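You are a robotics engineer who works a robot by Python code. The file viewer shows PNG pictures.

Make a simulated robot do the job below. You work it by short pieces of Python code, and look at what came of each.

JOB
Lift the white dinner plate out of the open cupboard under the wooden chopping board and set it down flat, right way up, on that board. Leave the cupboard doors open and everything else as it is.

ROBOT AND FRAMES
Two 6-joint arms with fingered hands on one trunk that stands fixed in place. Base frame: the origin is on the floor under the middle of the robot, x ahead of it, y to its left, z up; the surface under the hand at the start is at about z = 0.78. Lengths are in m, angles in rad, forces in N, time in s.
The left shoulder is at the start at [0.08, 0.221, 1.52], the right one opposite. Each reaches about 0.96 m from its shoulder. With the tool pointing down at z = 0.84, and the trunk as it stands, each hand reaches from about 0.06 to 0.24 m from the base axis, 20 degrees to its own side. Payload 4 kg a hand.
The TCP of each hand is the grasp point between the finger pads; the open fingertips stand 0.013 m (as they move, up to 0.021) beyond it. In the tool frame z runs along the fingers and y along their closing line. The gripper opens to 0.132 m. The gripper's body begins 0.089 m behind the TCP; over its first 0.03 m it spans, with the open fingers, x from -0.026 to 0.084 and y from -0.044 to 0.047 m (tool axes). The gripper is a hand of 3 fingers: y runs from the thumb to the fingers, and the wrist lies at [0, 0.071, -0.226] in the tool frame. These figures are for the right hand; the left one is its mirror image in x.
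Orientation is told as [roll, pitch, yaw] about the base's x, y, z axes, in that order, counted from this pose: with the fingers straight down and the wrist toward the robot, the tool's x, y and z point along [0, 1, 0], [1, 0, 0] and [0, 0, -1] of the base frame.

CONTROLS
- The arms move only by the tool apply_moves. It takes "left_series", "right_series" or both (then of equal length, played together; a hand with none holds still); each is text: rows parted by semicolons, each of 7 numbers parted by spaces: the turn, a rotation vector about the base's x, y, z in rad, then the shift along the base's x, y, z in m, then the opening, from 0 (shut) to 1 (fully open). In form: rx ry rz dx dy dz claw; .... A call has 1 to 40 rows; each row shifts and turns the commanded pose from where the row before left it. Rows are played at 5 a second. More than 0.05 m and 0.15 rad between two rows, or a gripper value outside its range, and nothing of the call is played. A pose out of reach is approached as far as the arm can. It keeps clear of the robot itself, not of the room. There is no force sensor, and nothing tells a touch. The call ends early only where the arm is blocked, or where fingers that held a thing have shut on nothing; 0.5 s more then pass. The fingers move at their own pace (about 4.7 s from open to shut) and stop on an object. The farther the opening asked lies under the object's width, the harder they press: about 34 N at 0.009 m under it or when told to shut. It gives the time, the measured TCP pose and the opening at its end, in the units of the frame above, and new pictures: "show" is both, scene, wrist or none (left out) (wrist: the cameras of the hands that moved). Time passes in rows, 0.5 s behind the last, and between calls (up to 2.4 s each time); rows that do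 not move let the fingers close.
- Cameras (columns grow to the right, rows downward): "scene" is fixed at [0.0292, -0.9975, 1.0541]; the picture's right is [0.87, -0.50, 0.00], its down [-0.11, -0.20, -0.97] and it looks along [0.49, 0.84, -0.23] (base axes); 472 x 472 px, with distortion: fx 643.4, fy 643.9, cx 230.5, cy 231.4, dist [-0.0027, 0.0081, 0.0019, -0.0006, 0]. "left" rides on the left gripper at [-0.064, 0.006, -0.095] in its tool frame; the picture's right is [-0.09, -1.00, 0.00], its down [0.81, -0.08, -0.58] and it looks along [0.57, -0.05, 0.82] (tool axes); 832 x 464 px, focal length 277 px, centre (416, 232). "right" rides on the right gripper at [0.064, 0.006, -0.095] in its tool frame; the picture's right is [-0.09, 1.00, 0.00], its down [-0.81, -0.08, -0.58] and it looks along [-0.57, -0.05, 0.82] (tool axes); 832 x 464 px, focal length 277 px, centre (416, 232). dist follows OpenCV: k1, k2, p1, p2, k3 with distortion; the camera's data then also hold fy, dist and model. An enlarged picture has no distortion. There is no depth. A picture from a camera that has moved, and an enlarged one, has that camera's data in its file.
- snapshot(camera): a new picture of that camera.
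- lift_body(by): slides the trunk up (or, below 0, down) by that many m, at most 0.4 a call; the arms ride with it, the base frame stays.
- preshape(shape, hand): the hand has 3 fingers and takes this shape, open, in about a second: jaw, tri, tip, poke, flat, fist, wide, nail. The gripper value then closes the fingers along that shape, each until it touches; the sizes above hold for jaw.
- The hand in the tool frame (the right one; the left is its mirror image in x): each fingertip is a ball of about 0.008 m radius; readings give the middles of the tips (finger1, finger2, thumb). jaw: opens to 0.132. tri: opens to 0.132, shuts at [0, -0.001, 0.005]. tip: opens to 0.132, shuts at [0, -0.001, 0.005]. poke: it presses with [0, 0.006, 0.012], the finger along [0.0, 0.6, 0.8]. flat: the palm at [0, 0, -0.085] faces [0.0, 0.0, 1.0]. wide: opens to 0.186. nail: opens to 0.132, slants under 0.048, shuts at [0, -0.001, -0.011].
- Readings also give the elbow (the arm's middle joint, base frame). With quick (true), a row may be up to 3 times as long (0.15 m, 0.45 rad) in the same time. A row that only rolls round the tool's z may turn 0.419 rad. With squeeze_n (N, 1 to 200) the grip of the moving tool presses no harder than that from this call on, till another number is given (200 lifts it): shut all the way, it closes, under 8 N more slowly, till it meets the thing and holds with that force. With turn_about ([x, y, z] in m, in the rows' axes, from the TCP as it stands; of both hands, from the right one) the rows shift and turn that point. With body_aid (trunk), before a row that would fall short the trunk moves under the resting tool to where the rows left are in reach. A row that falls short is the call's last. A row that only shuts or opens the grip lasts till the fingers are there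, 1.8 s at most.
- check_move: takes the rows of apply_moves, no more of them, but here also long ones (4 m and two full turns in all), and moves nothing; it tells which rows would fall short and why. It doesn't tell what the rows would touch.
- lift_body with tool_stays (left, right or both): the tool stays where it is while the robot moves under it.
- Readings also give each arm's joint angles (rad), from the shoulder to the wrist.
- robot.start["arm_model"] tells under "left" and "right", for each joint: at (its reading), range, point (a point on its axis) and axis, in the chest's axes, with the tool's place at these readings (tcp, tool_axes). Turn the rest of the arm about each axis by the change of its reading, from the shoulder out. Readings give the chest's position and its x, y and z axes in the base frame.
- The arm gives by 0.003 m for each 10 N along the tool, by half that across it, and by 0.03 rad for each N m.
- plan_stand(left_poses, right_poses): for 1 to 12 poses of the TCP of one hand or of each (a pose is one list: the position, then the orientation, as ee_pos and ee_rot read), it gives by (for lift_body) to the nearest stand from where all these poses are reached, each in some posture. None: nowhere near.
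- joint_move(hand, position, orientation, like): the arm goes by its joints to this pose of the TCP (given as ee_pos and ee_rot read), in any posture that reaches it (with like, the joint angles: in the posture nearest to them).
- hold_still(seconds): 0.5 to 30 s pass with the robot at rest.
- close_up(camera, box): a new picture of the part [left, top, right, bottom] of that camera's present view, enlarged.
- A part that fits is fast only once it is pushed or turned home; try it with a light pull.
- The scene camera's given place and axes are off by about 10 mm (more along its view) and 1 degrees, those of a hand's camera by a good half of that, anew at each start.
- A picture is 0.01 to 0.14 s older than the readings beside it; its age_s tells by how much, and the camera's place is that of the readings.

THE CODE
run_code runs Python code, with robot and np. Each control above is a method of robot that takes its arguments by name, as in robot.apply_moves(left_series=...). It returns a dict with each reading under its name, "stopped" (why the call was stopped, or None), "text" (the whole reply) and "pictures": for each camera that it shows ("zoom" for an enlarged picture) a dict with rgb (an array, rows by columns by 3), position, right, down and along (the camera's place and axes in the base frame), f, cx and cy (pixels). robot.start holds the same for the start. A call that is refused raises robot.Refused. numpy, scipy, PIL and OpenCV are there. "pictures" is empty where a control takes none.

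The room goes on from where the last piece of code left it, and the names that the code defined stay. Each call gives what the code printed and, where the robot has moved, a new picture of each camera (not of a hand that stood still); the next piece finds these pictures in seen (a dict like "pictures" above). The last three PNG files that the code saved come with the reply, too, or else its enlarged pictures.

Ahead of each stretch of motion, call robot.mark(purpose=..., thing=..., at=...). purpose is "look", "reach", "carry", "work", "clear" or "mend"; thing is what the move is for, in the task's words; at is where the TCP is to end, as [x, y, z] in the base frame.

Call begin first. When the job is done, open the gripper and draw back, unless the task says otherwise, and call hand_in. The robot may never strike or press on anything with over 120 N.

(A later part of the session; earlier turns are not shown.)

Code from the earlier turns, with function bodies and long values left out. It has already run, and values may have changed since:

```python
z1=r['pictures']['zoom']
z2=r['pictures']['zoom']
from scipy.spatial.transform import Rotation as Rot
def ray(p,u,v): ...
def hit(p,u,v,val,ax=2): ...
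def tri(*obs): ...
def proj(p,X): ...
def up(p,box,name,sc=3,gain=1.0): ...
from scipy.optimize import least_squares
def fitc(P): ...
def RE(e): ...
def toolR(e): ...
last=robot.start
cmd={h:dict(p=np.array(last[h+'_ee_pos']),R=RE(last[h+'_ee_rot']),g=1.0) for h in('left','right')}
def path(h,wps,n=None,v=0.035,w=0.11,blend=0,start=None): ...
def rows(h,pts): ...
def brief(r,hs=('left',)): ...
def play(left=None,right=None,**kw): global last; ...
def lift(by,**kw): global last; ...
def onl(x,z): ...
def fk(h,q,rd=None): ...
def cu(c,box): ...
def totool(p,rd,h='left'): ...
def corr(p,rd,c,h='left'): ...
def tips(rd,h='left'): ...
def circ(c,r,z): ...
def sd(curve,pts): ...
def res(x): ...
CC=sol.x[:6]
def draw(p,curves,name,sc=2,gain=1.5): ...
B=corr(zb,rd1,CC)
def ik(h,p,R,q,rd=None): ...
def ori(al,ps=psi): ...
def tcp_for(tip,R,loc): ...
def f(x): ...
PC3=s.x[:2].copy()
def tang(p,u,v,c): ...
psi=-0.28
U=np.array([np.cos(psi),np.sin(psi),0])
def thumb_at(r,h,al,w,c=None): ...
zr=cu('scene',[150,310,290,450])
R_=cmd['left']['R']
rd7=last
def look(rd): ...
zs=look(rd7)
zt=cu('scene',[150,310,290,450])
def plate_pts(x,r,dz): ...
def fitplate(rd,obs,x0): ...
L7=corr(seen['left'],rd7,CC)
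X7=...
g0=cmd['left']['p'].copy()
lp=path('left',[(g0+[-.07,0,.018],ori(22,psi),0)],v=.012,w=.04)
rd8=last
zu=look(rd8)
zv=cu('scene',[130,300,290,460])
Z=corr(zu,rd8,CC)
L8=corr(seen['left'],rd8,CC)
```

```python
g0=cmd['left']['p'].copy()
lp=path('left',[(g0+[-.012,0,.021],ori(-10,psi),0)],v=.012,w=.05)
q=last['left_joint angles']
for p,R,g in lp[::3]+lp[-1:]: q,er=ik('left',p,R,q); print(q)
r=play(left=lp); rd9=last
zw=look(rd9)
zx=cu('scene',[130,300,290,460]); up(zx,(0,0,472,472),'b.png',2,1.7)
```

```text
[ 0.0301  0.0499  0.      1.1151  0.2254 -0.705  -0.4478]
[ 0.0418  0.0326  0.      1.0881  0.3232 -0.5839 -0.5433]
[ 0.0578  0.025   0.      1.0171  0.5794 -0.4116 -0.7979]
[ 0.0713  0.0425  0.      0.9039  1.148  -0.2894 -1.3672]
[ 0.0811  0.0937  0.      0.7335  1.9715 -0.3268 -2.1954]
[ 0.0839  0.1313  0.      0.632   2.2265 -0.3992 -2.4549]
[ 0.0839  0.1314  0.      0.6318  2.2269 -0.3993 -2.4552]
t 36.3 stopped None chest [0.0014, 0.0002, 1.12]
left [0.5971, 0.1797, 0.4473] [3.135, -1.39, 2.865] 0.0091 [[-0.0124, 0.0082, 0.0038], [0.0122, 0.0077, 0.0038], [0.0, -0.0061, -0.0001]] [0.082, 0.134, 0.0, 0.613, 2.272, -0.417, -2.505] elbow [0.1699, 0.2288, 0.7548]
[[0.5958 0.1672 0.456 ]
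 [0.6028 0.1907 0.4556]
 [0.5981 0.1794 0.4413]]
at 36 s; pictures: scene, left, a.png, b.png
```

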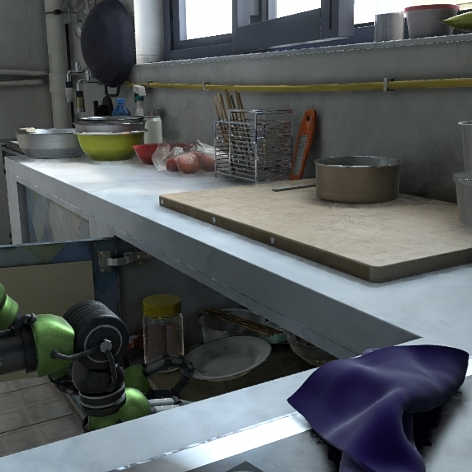

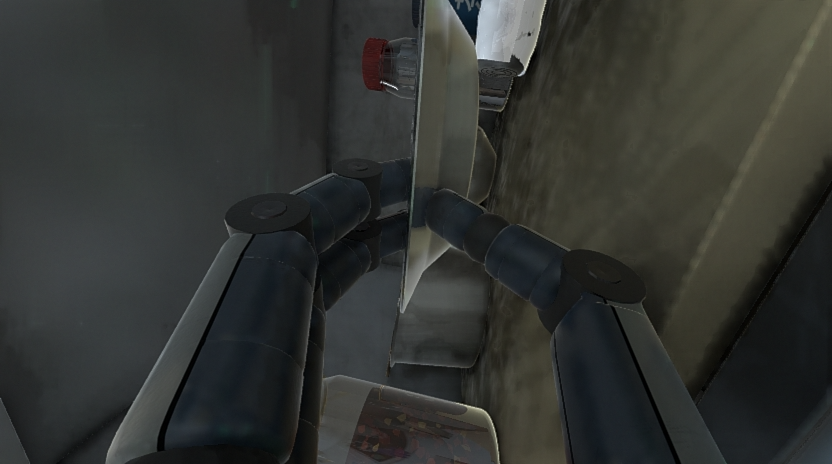

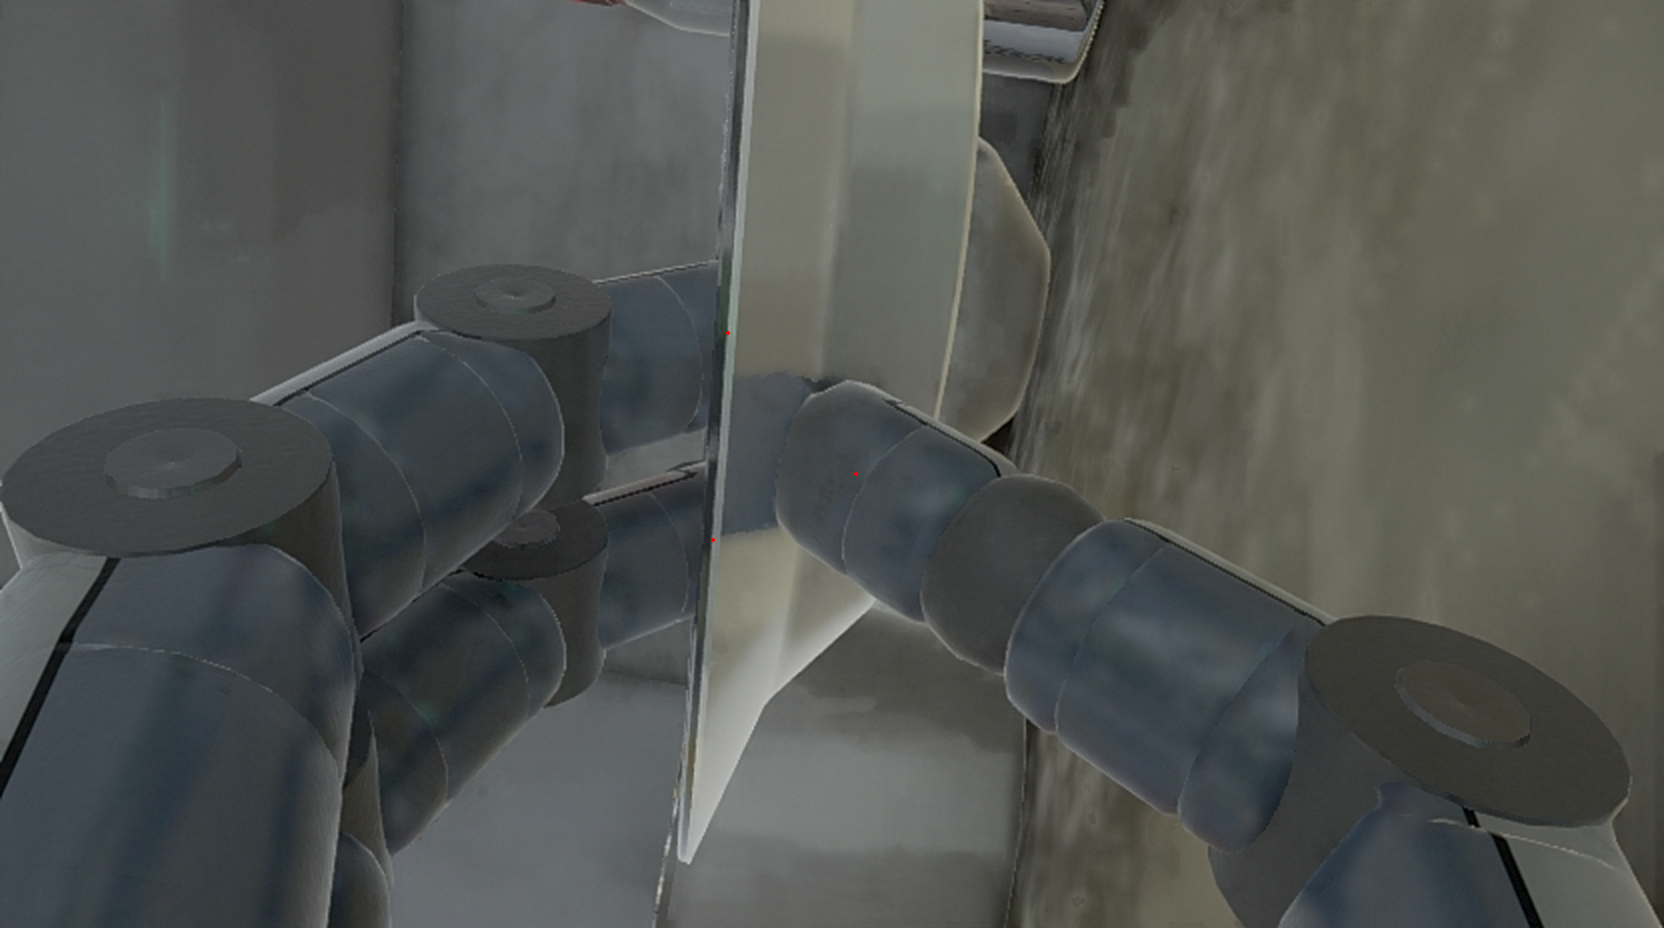

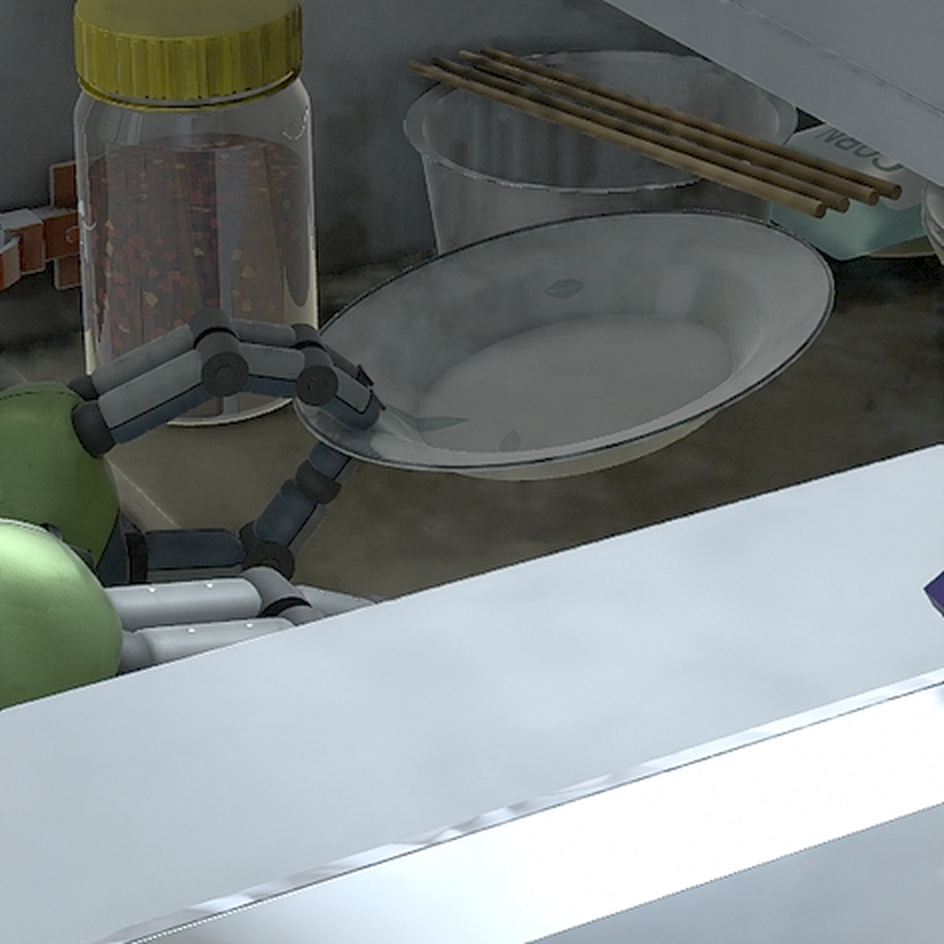

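```python
L9=seen['left']; Z=corr(zw,rd9,CC); L9c=corr(L9,rd9,CC)
X9=fitplate(rd9,[(Z,np.array([(742,10),(730,200),(715,420),(700,620),(690,760),(683,860)])/2,.099,0,1),(L9c,[(422,3)],.099,0,2),(Z,np.array([(984,10),(976,170),(962,300),(940,410)])/2,.06,-.027,1),(L9c,[(476,45)],.06,-.027,1)],np.array([.671,.161,.474,-.06,-.22]))
print(proj(Z,plate_pts(X9,.101,-.001))[:,1].max()*2)
g0=cmd['left']['p'].copy(); ps2=-0.55
lp=path('left',[([.50,.165,.50],ori(0,-.37),0),([.335,.13,.59],ori(0,ps2),0)],v=.017,w=.04,blend=2); print(len(lp))
q=last['left_joint angles']
for p,R,g in lp:
    q,er=ik('left',p,R,q); print(p,q,round(er,4),fk('left',q)[2][3])
ex=[(np.array([.5,.09,.59]),ori(0,ps2),0),(np.array([.675,.05,.58]),ori(3,ps2),0),(np.array([.675,.05,.545]),ori(14,ps2),0),(np.array([.675,.05,.53]),ori(32,ps2),0)]
for p,R,g in ex:
    q,er=ik('left',p,R,q); print(p,q,round(er,4))
print(robot.check_move(left_series=rows('left',lp+ex))['text'])
```

```text
plate [0.6699 0.1617 0.4699] tilt x,y deg [-3.8371 -9.4856] rms 0.44 foot lowest 0.4327
tips r [0.0755 0.0745 0.0778] h [0.0259 0.0259 0.0119] normal in tool [0.0191 0.9998 0.0031]
886.0341107965464
25
[0.5965 0.1808 0.451 ] [ 0.0842  0.1209  0.      0.6523  2.2023 -0.3925 -2.4303] 0.0 [0.1598 0.228  0.7528]
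[0.5929 0.1802 0.4528] [ 0.0854  0.0938  0.      0.7048  2.1312 -0.3761 -2.3591] 0.0 [0.1498 0.2273 0.7506]
[0.5869 0.1792 0.4559] [ 0.0875  0.0538  0.      0.7816  2.013  -0.3559 -2.2415] 0.0 [0.135  0.2261 0.748 ]
[0.5785 0.1778 0.4601] [ 0.0904  0.0047  0.      0.8743  1.849  -0.3395 -2.0794] 0.0 [0.1167 0.2246 0.7455]
[0.5676 0.176  0.4656] [ 0.0943 -0.0507  0.      0.9772  1.6476 -0.3339 -1.8816] 0.0 [0.096  0.2228 0.7439]
[0.5544 0.1739 0.4724] [ 0.0991 -0.1106  0.      1.0867  1.4289 -0.3444 -1.6686] 0.0 [0.0735 0.2207 0.7434]
[0.5406 0.1716 0.4794] [ 0.1042 -0.1672  0.      1.188   1.241  -0.3695 -1.4875] 0.0 [0.0523 0.2185 0.7441]
[0.5268 0.1694 0.4864] [ 0.1094 -0.2194  0.      1.2798  1.0926 -0.4034 -1.3468] 0.0 [0.0329 0.2162 0.7459]
[0.513  0.167  0.4935] [ 0.1142 -0.2682  0.      1.3643  0.9759 -0.4422 -1.238 ] 0.0 [0.0148 0.2139 0.7485]
[0.4993 0.1645 0.5007] [ 0.1188 -0.314   0.      1.4418  0.8882 -0.4826 -1.1587] 0.0 [-0.002   0.2116  0.7517]
[0.4856 0.1618 0.5079] [ 0.1284 -0.3538  0.      1.4945  0.8851 -0.5079 -1.1668] 0.0 [-0.0164  0.209   0.7552]
[0.4721 0.1591 0.5152] [ 0.1384 -0.3927  0.      1.545   0.8844 -0.5326 -1.1777] 0.0 [-0.0303  0.2061  0.7591]
[0.4585 0.1562 0.5226] [ 0.149  -0.4311  0.      1.5933  0.8858 -0.5569 -1.1912] 0.0 [-0.0437  0.2029  0.7635]
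[0.445  0.1533 0.53  ] [ 0.1609 -0.4689  0.      1.6396  0.8893 -0.5813 -1.2078] 0.0 [-0.0567  0.1993  0.7683]
[0.4315 0.1505 0.5374] [ 0.1746 -0.5064  0.      1.684   0.8948 -0.6061 -1.2276] 0.0 [-0.0693  0.1952  0.7736]
[0.4179 0.1476 0.5448] [ 0.1903 -0.5435  0.      1.7265  0.9018 -0.6316 -1.2505] 0.0 [-0.0814  0.1905  0.7794]
[0.4044 0.1447 0.5521] [ 0.2088 -0.5803  0.      1.7674  0.9103 -0.6583 -1.2767] 0.0 [-0.093   0.185   0.7855]
[0.3909 0.1419 0.5595] [ 0.2306 -0.6168  0.      1.8067  0.92   -0.6868 -1.3064] 0.0 [-0.104   0.1786  0.7921]
[0.3774 0.139  0.5669] [ 0.2569 -0.6532  0.      1.8445  0.9305 -0.7182 -1.3402] 0.0 [-0.1142  0.1708  0.799 ]
[0.3644 0.1362 0.574 ] [ 0.2876 -0.6878  0.      1.8792  0.9411 -0.7519 -1.3769] 0.0 [-0.1231  0.1619  0.806 ]
[0.3538 0.134  0.5797] [ 0.3183 -0.7159  0.      1.9067  0.9498 -0.7833 -1.4107] 0.0 [-0.1295  0.153   0.812 ]
[0.3456 0.1322 0.5842] [ 0.3468 -0.7376  0.      1.9274  0.9564 -0.811  -1.4399] 0.0 [-0.1338  0.1449  0.8168]
[0.3397 0.131  0.5874] [ 0.3701 -0.7531  0.      1.942   0.9607 -0.8331 -1.4626] 0.0 [-0.1363  0.1383  0.8203]
[0.3362 0.1302 0.5894] [ 0.3855 -0.7623  0.      1.9506  0.9632 -0.8475 -1.4771] 0.0 [-0.1375  0.134   0.8224]
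[0.335 0.13  0.59 ] [ 0.391  -0.7654  0.      1.9534  0.964  -0.8524 -1.482 ] 0.0 [-0.1379  0.1325  0.8231]
[0.5  0.09 0.59] [-0.0567 -0.3683  0.      1.7655  0.6109 -0.6846 -0.8297] 0.0
[0.675 0.05  0.58 ] [-0.1342  0.1142  0.      1.3013  0.477  -0.6991 -0.6691] 0.0
[0.675 0.05  0.545] [-0.1528  0.1629  0.      1.2568  0.3063 -0.8549 -0.5317] 0.0
[0.675 0.05  0.53 ] [-0.1918  0.2698  0.      1.2353  0.1161 -1.2138 -0.3827] 0.0
left hand would fall short: row 18, 19, 20, 21, 22, 23, 24, 25 (row 18: the arm would meet the robot's body; short by 0.009 m and 0.0 rad; another posture of the arm reaches the last pose; with body_aid the robot looks for a place from which the rows are in reach)
left fingertips at the last pose, as now bent (base frame): [[0.676, 0.033, 0.533], [0.688, 0.054, 0.533], [0.673, 0.049, 0.523]]
at 36 s; pictures: scene
```

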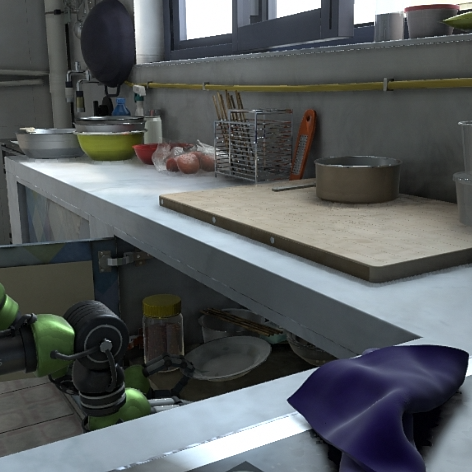

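```python
lp=path('left',[([.50,.15,.50],ori(-1,-.37),0),([.335,.088,.59],ori(-1,ps2),0)],v=.017,w=.04,blend=2)
q=last['left_joint angles']
for p,R,g in lp: q,er=ik('left',p,R,q)
print(q,fk('left',q)[2][3])
c=robot.check_move(left_series=rows('left',lp+ex))['text']; print(c)
if c.startswith('every row'):
    r=play(left=lp); rd10=last
    zy=look(rd10)
```

```text
[-0.2213 -0.7715  0.      1.9417  0.7061 -0.3972 -0.8775] [-0.1515  0.2725  0.8245]
every row is in reach
left fingertips at the last pose, as now bent (base frame): [[0.675, 0.034, 0.533], [0.688, 0.054, 0.533], [0.672, 0.049, 0.523]]
t 42.4 stopped None chest [-0.0006, 0.0004, 1.12]
left [0.3345, 0.0861, 0.5883] [-3.135, -1.55, 2.585] 0.0089 [[-0.0114, 0.0075, 0.0029], [0.0119, 0.0074, 0.0035], [0.0006, -0.0071, 0.0001]] [-0.274, -0.775, 0.0, 1.934, 0.654, -0.353, -0.799] elbow [-0.1461, 0.2814, 0.8289]
[[0.3309 0.0749 0.5959]
 [0.3436 0.0945 0.5958]
 [0.335  0.0865 0.5812]]
at 42 s; pictures: scene, left, a.png
```

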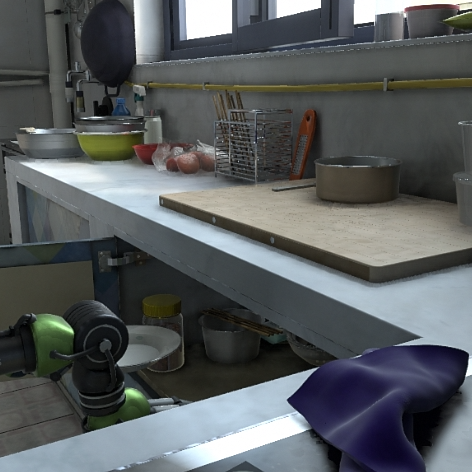

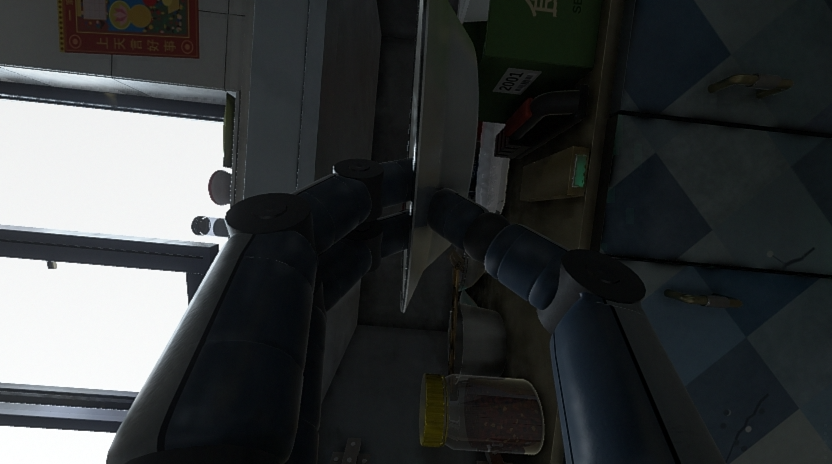

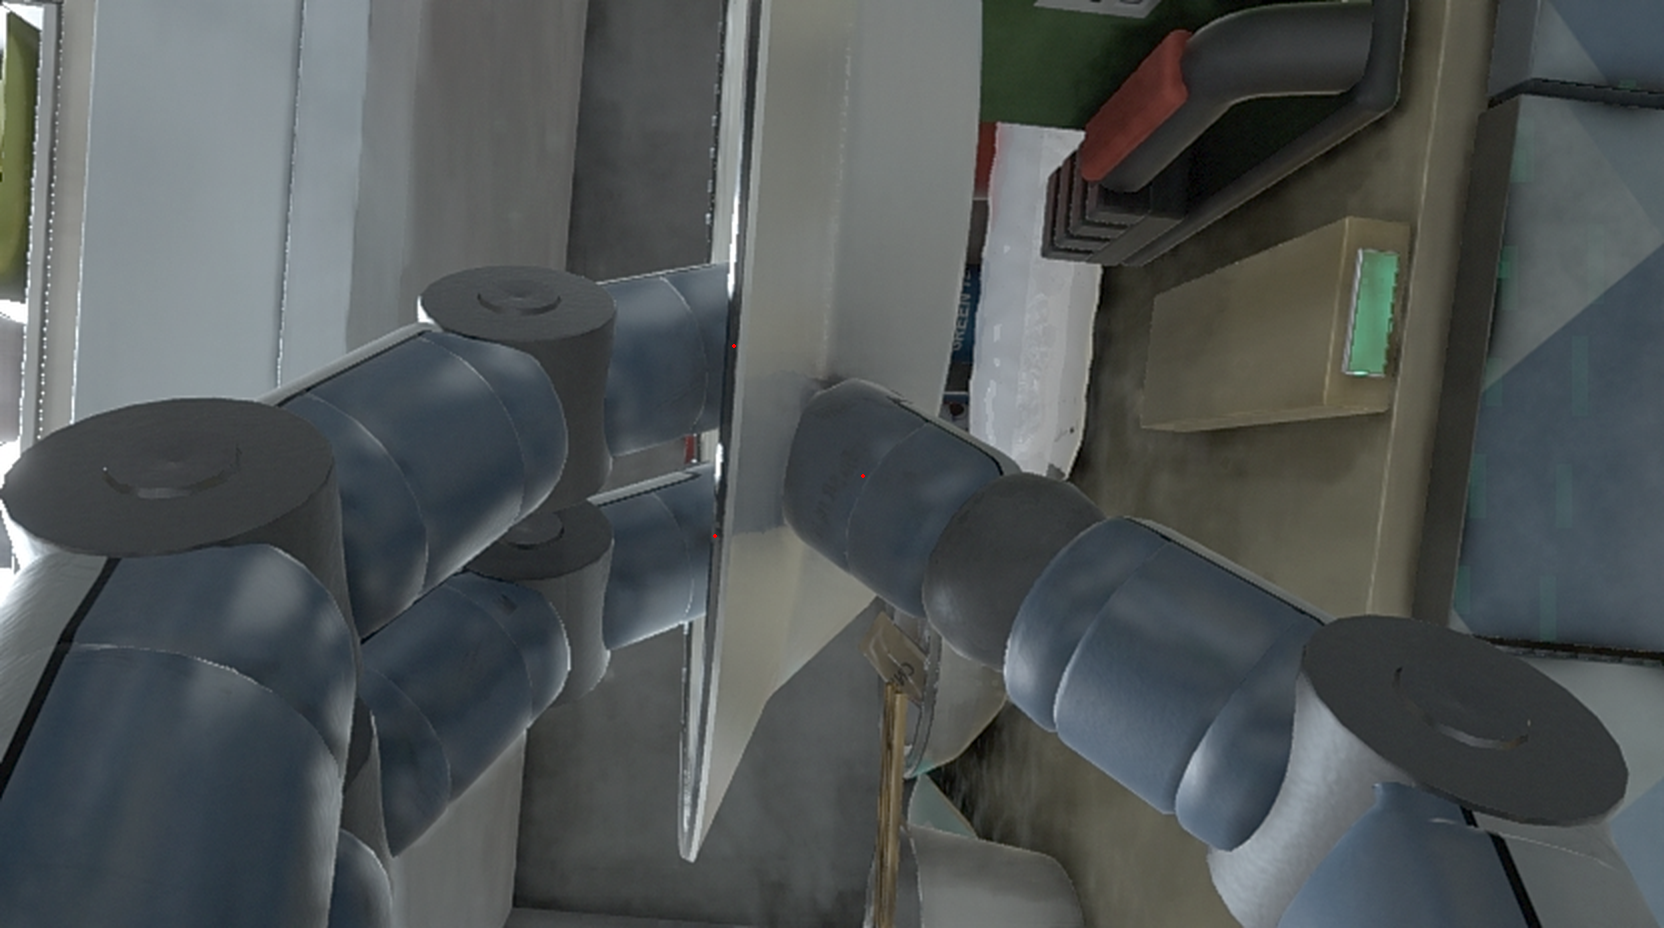

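```python
keep=dict(cmd['left'])
r=lift(0.30); rd11=last
cmd['left']['R']=keep['R']; print(keep['p']+[0,0,.3],cmd['left']['p'])
zz=look(rd11)
zs1=cu('scene',[0,100,200,300]); up(zs1,(0,0,472,472),'b.png',2,1.3)
```

```text
t 46.6 stopped None chest [-0.0005, 0.0003, 1.4198]
left [0.3347, 0.0858, 0.888] [3.135, -1.549, 2.599] 0.0087 [[-0.0114, 0.0075, 0.0029], [0.0119, 0.0074, 0.0035], [-0.0002, -0.0067, 0.0009]] [-0.279, -0.775, 0.0, 1.934, 0.644, -0.351, -0.785] elbow [-0.1467, 0.288, 1.1249]
right [0.3806, -0.2205, 0.8288] [-0.001, -0.773, -0.002] 0.1321 [[0.0118, 0.0731, 0.0048], [-0.0122, 0.0733, 0.0041], [0.0003, -0.0753, 0.0034]] [0.003, -0.508, 0.0, 2.087, 0.0, -1.504, -0.002] elbow [-0.0697, -0.2206, 1.0727]
[0.335 0.088 0.89 ] [0.3347 0.0858 0.888 ]
[[0.3311 0.0746 0.8956]
 [0.3438 0.0942 0.8955]
 [0.3355 0.0851 0.8813]]
at 47 s; pictures: scene, right, left, a.png, b.png
```

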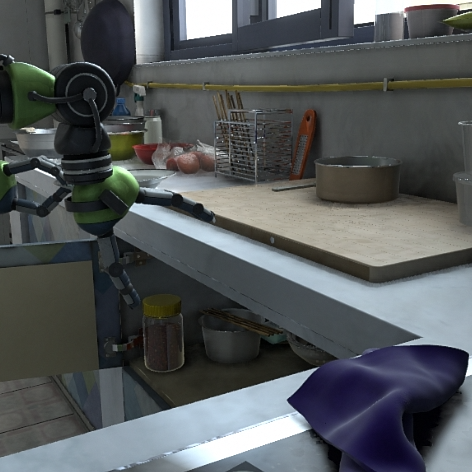

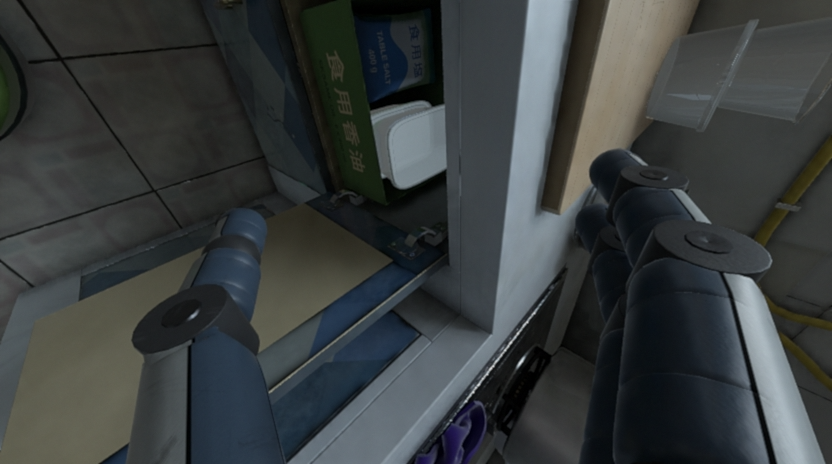

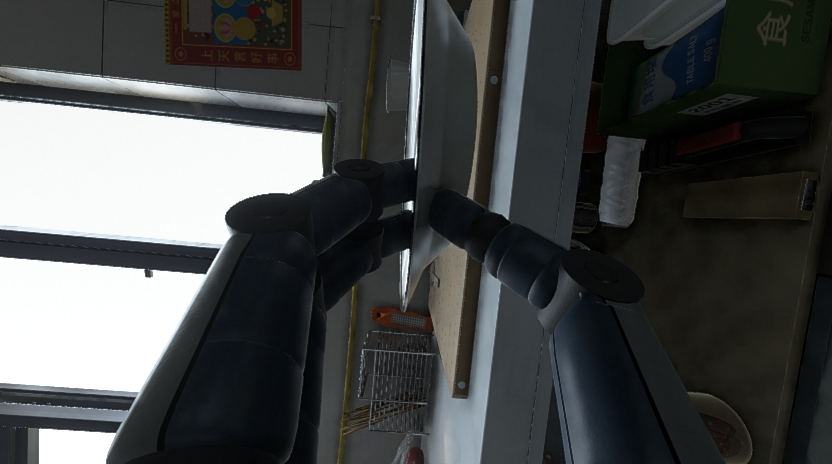

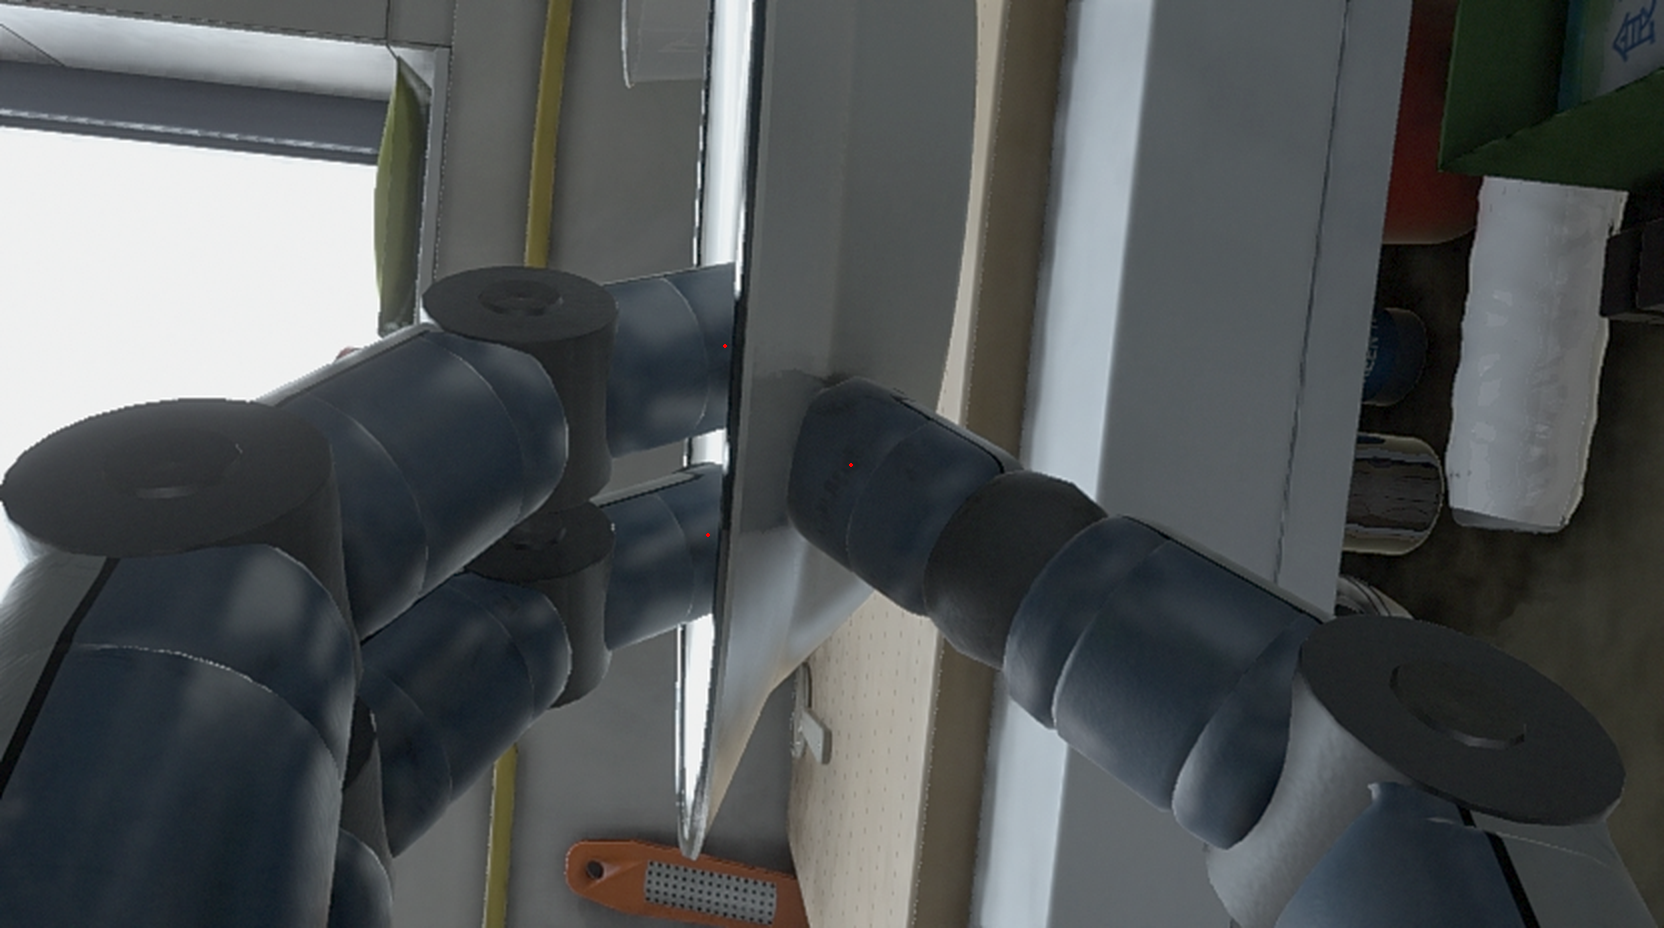

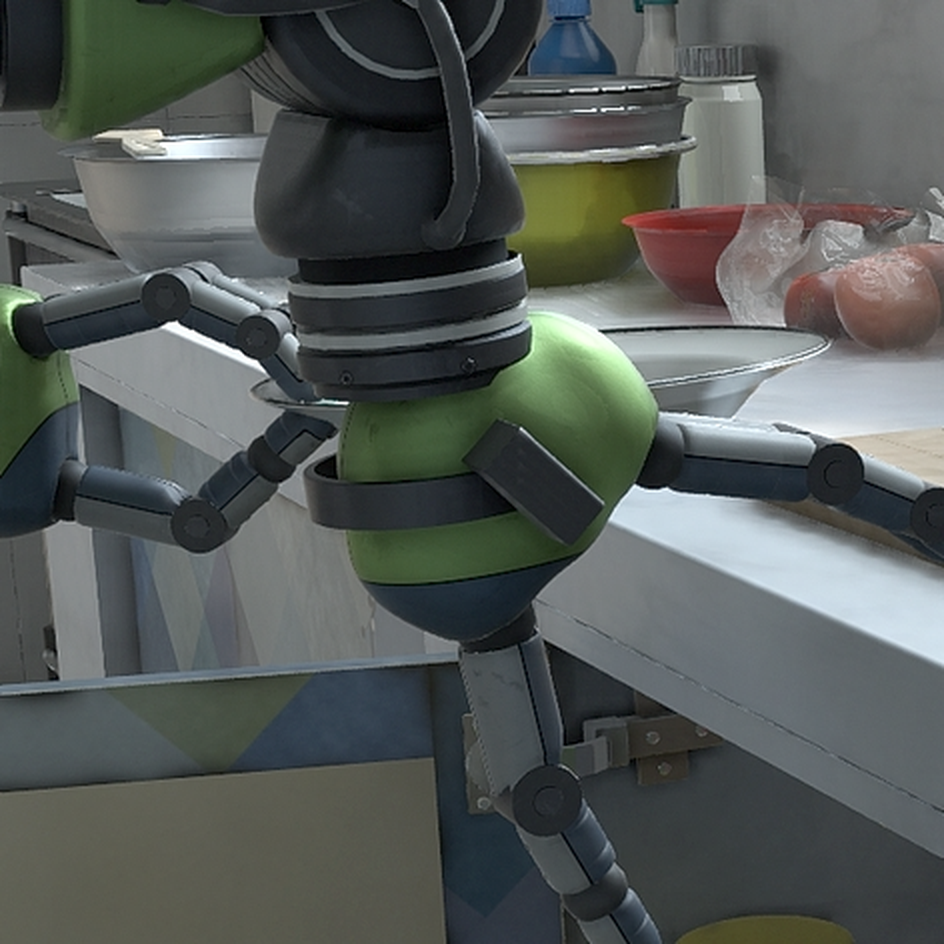

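```python
psi=ps2; U=np.array([np.cos(psi),np.sin(psi),0]); ZB=.802
tg=np.array([.75,-.03,ZB])-.079*U
robot.mark(purpose='carry',thing='white dinner plate',at=[float(x) for x in tg+[0,0,.03]])
lp=path('left',[(tg+[-.07,.014,.083],ori(0,psi),0),(tg+[0,0,.060],ori(13,psi),0),(tg+[0,0,.043],ori(21,psi),0),(tg+[0,0,.030],ori(32,psi),0)],v=.02,w=.04,blend=1.2); print(len(lp))
c=robot.check_move(left_series=rows('left',lp))['text']; print(c)
if c.startswith('every row'):
    r=play(left=lp); rd12=last
    zA=look(rd12)
    zs2=cu('scene',[170,110,370,310]); up(zs2,(0,0,472,472),'b.png',2,1.2)
```

```text
38
every row is in reach
left fingertips at the last pose, as now bent (base frame): [[0.682, -0.003, 0.837], [0.694, 0.018, 0.837], [0.68, 0.012, 0.826]]
t 55.4 stopped None chest [0.0028, 0.0, 1.4202]
left [0.6827, 0.0111, 0.8311] [0.004, -1.021, -0.553] 0.0092 [[-0.0107, 0.005, -0.0001], [0.0121, 0.0065, 0.0025], [-0.0002, -0.0083, 0.0019]] [-0.269, 0.302, 0.0, 1.199, 0.093, -1.189, -0.304] elbow [0.223, 0.183, 1.0735]
[[0.6793 0.0006 0.8354]
 [0.6937 0.0185 0.8354]
 [0.6803 0.0124 0.823 ]]
at 55 s; pictures: scene, left, a.png, b.png
```

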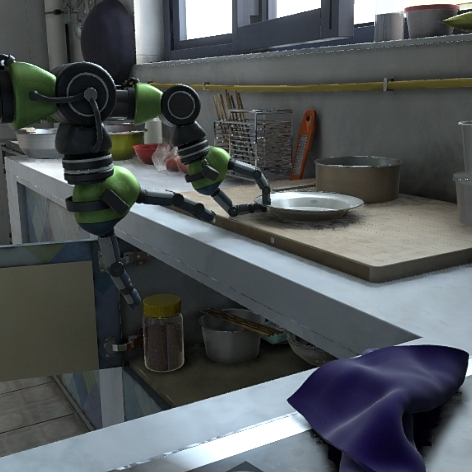

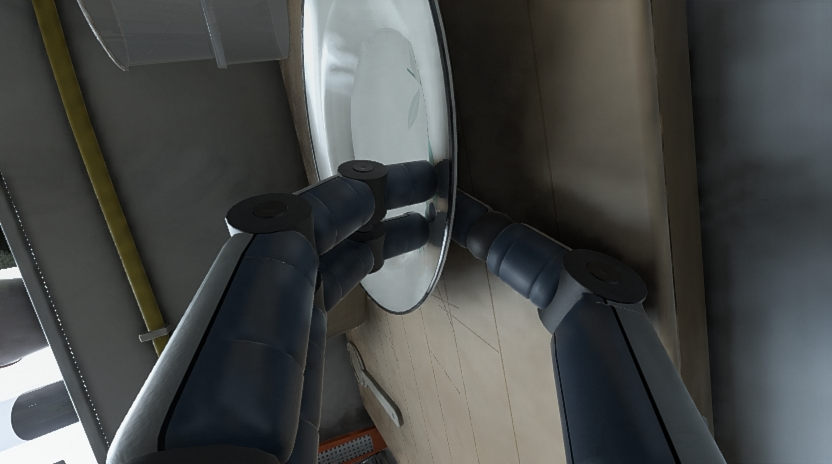

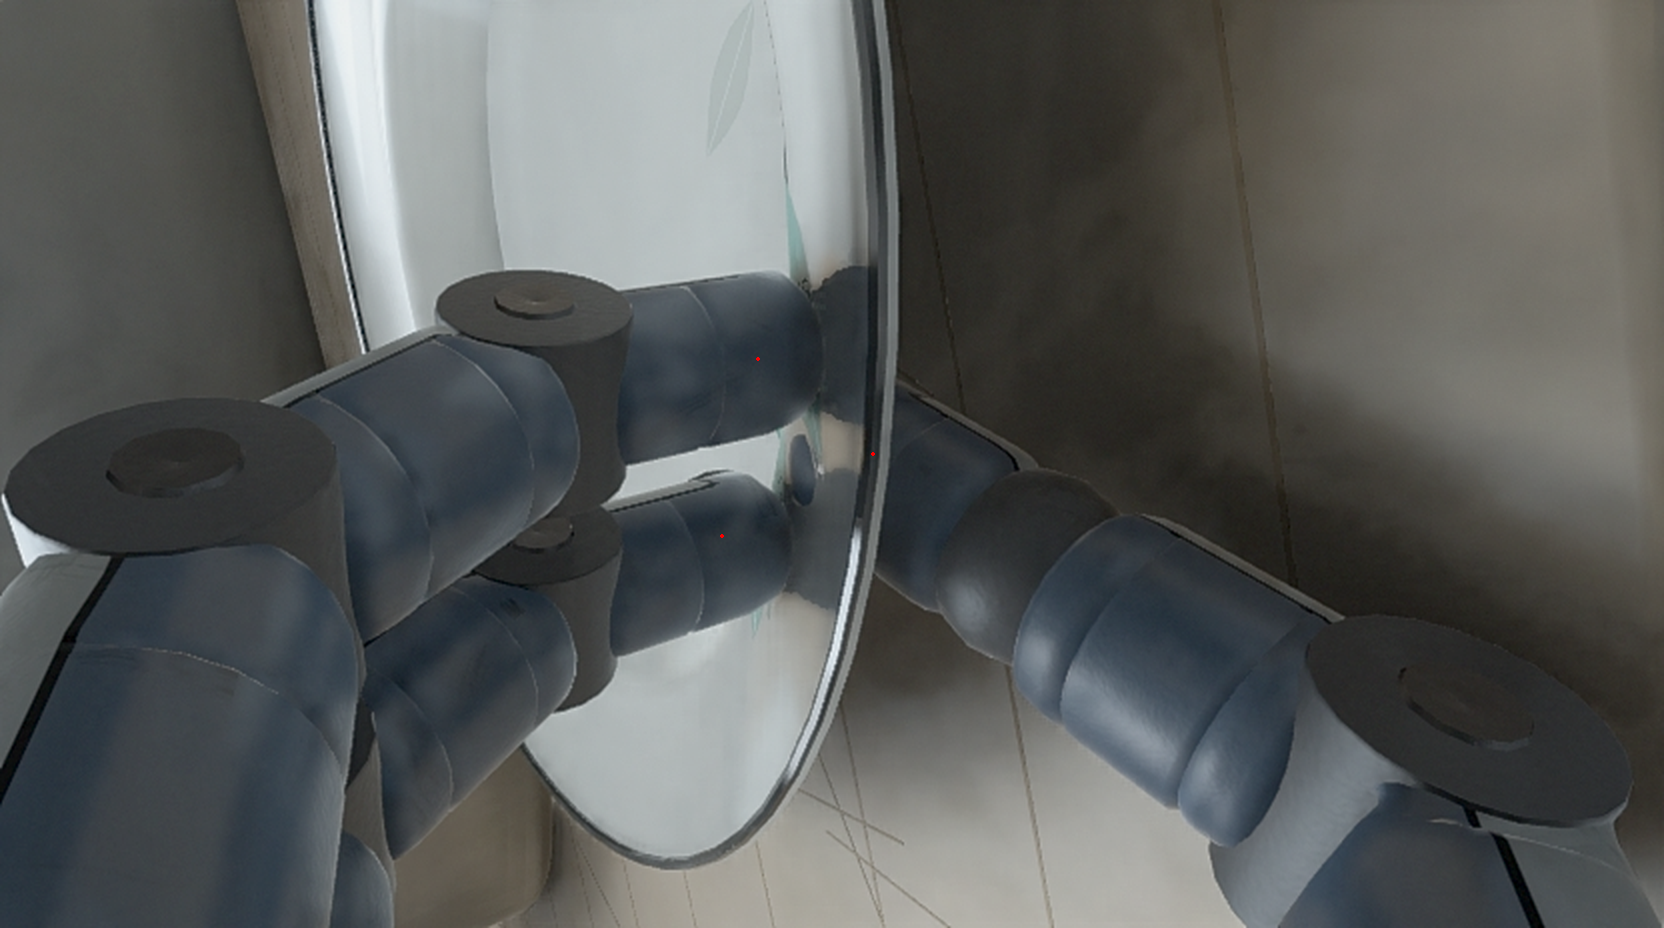

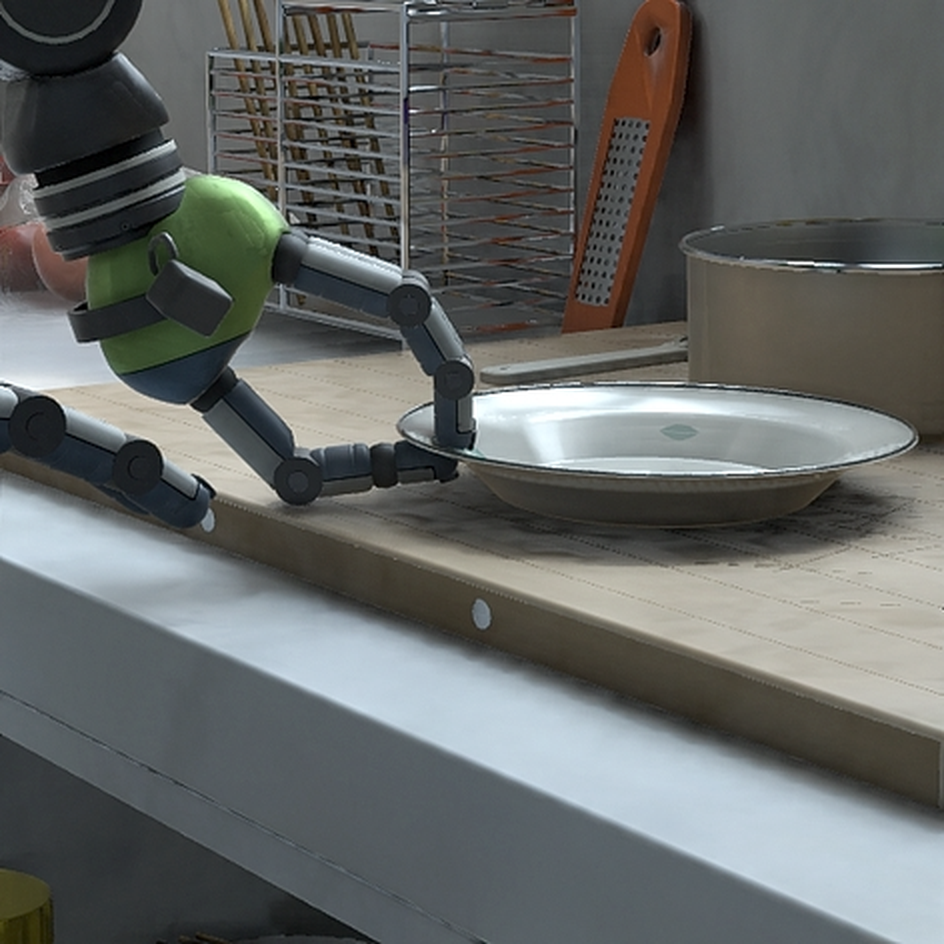

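```python
Z=corr(zA,rd12,CC); Lc=corr(seen['left'],rd12,CC)
X12=fitplate(rd12,[(Z,np.array([(311,10),(326,170),(358,340),(535,760),(590,828),(672,863),(740,838),(800,765),(848,610),(872,400),(876,200),(863,20)])/2,.099,0,1),(Lc,[(303,3),(434,3)],.099,0,2),(Z,np.array([(490,10),(488,120),(503,255)])/2,.0597,-.0222,.5)],np.array([.75,-.03,.832,0,.03]))
print('scratch on board',tri((Z,904/2,843/2),(B,721/1.5,284/1.5)),tri((Z,904/2,843/2),(B,675/1.5,213/1.5)),tri((Z,827/2,831/2),(B,639/1.5,244/1.5)))
```

```text
plate [ 0.7499 -0.0299  0.8364] tilt x,y deg [0.843 1.183] rms 1.72 foot lowest 0.8079
tips r [0.0769 0.0741 0.0811] h [0.0241 0.0241 0.0116] normal in tool [ 0.0003  0.8656 -0.5008]
scratch on board (array([0.7331, 0.0831, 0.7867]), [0.0044, 0.0044]) (array([0.7127, 0.072 , 0.8045]), [0.0012, 0.0012]) (array([0.7334, 0.0757, 0.8047]), [0.0012, 0.0012])
at 55 s; pictures: none, as the robot has not moved
```

```python
R_=cmd['left']['R']; g0=cmd['left']['p'].copy()
end=g0-.16*U+[0,0,.09]
robot.mark(purpose='clear',thing='white dinner plate',at=[float(x) for x in end])
lp=[(g0+.001*a*U+[0,0,.0068*a],R_,.05+.155*a) for a in np.arange(1,7)/6]
r=play(left=lp); rd13=last
zB=look(rd13)
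zs3=cu('scene',[170,110,370,310]); up(zs3,(0,0,472,472),'b.png',2,1.2)
```

```text
t 57.1 stopped None chest [0.0026, 0.0, 1.4202]
left [0.6842, 0.0098, 0.8399] [0.004, -1.02, -0.556] 0.0281 [[-0.0121, 0.0197, 0.005], [0.0125, 0.0212, 0.0055], [-0.0004, -0.0224, 0.0042]] [-0.269, 0.3, 0.0, 1.223, 0.091, -1.213, -0.3] elbow [0.223, 0.183, 1.0735]
[[ 0.6902 -0.0082  0.854 ]
 [ 0.7042  0.0121  0.8551]
 [ 0.6771  0.0138  0.8186]]
at 57 s; pictures: scene, left, a.png, b.png
```

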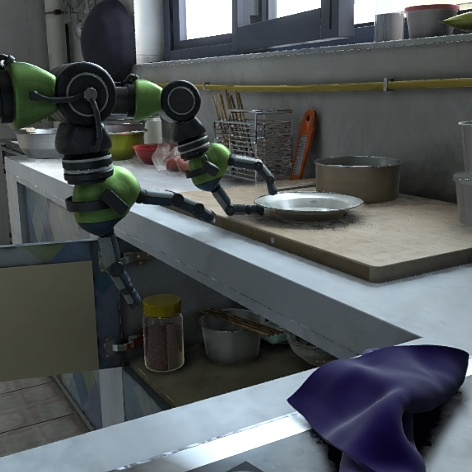

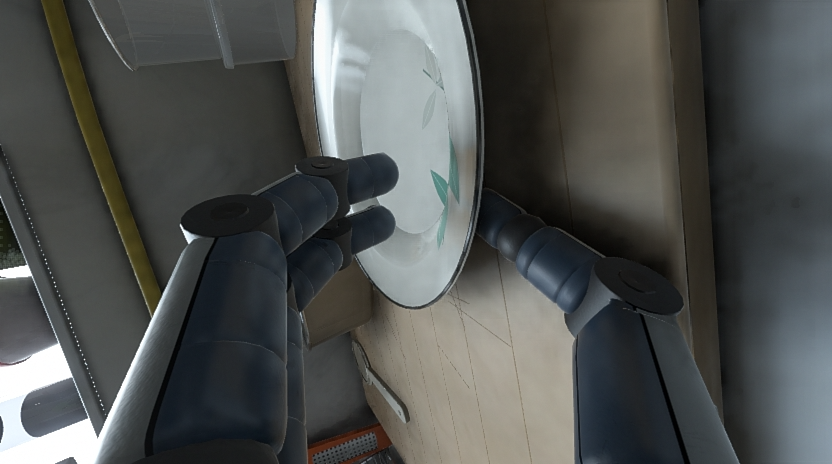

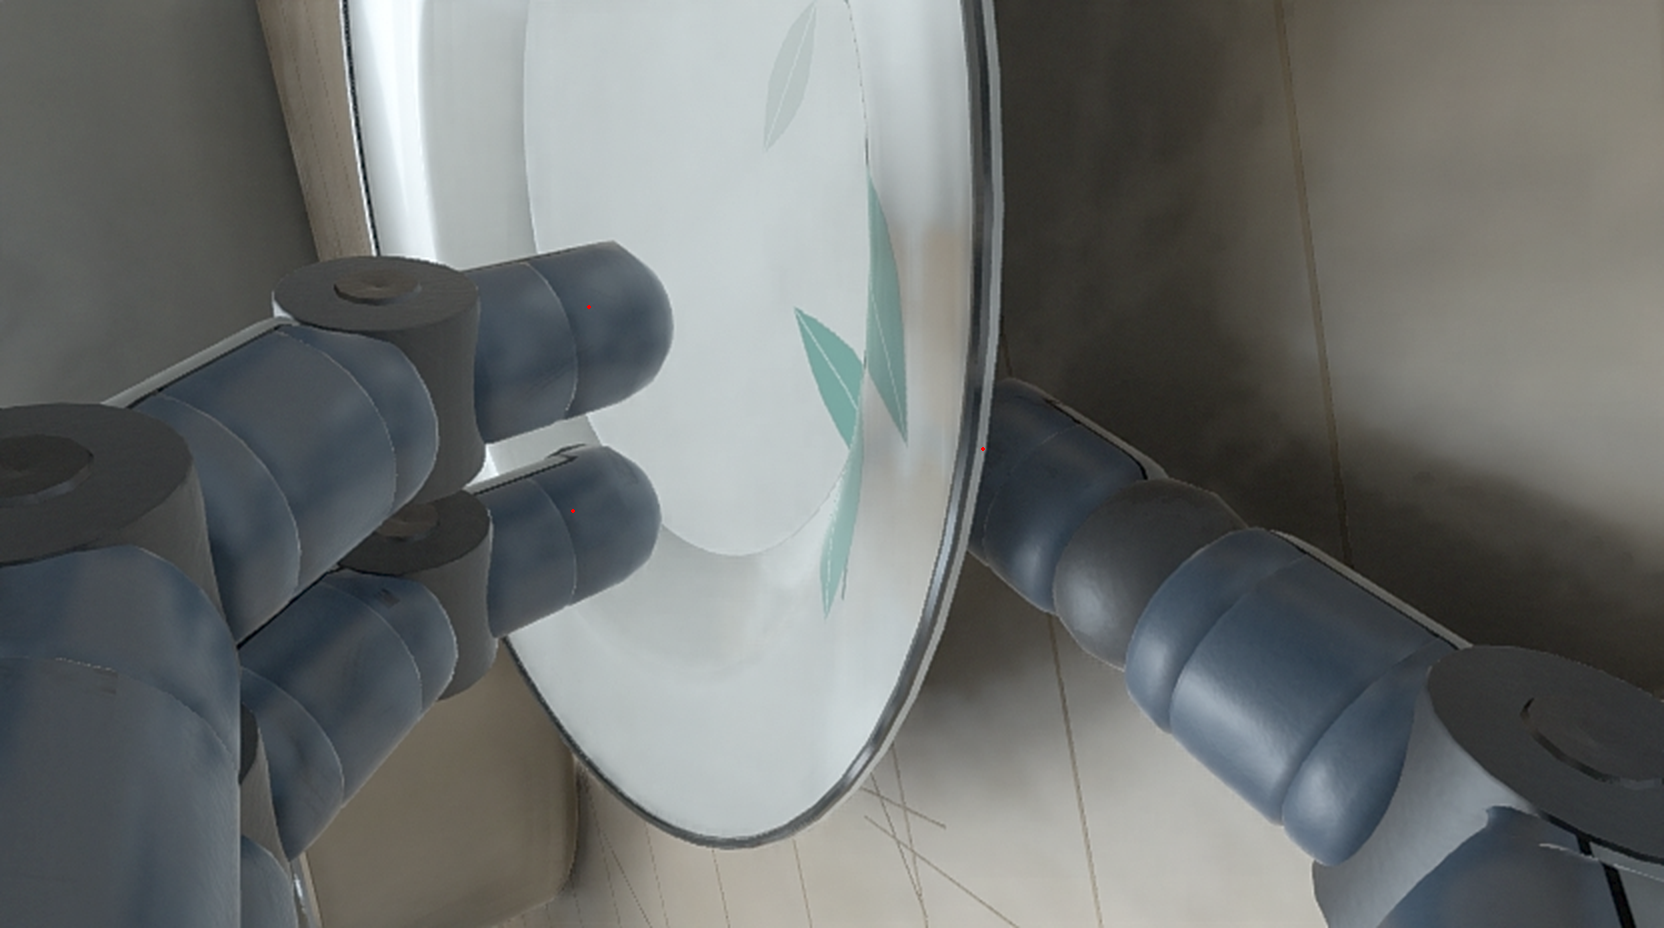

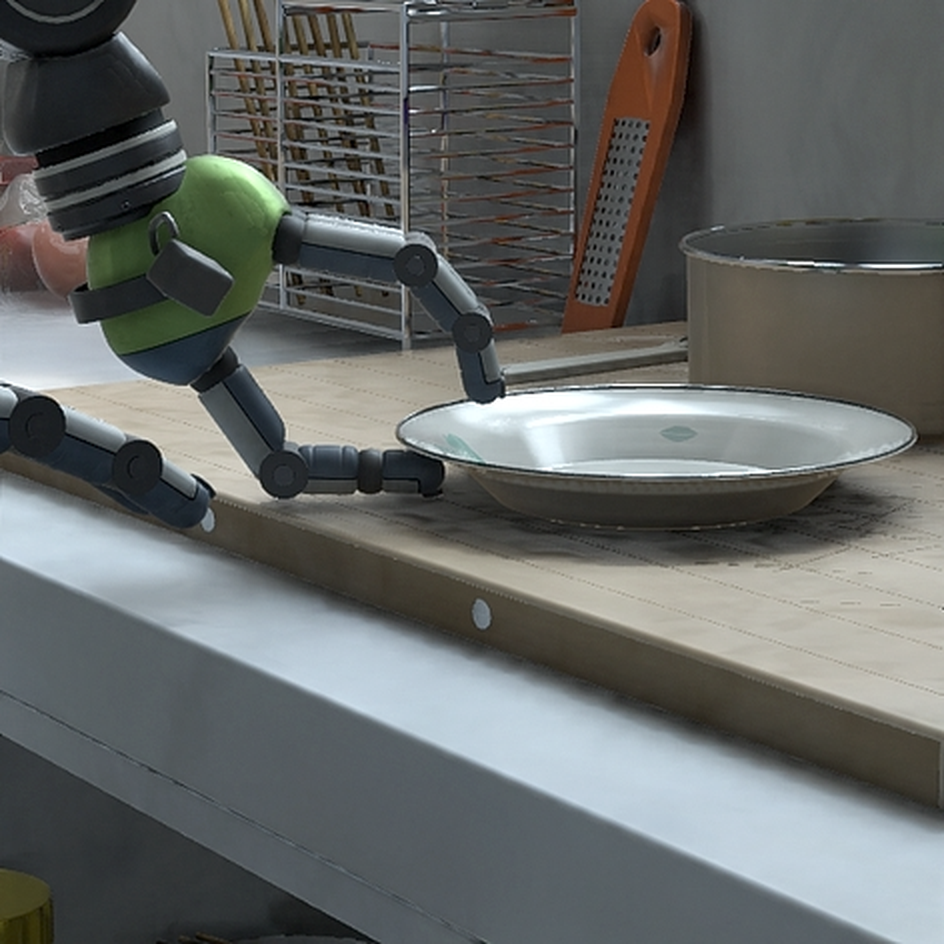

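```python
g0=cmd['left']['p'].copy()
lp=path('left',[(g0-.05*U,R_,.205),(g0-.075*U+[0,0,.018],R_,.25),(end+[0,0,.015],R_,1.0)],v=.014,blend=.8)
c=robot.check_move(left_series=rows('left',lp))['text']; print(c)
if c.startswith('every row'):
    r=play(left=lp); rd14=last
    f1=cu('scene',[140,60,472,330]); f2=cu('scene',[100,260,340,460])
    im=np.concatenate([np.concatenate([z2['rgb'],f1['rgb']],1),np.concatenate([z1['rgb'],f2['rgb']],1)],0); up({'rgb':im},(0,0,944,944),'b.png',1.5,1.3)
```

```text
every row is in reach
left fingertips at the last pose, as now bent (base frame): [[0.553, 0.076, 0.952], [0.565, 0.096, 0.953], [0.539, 0.099, 0.916]]
t 61.4 stopped None chest [0.0006, -0.0003, 1.4195]
left [0.5461, 0.0948, 0.9369] [0.003, -1.017, -0.553] 0.132 [[-0.0127, 0.0743, 0.0046], [0.0125, 0.074, 0.0055], [-0.0003, -0.0754, 0.0049]] [-0.134, -0.101, 0.0, 1.997, 0.126, -1.6, -0.393] elbow [0.0795, 0.2206, 1.0422]
at 61 s; pictures: scene, left, b.png
```

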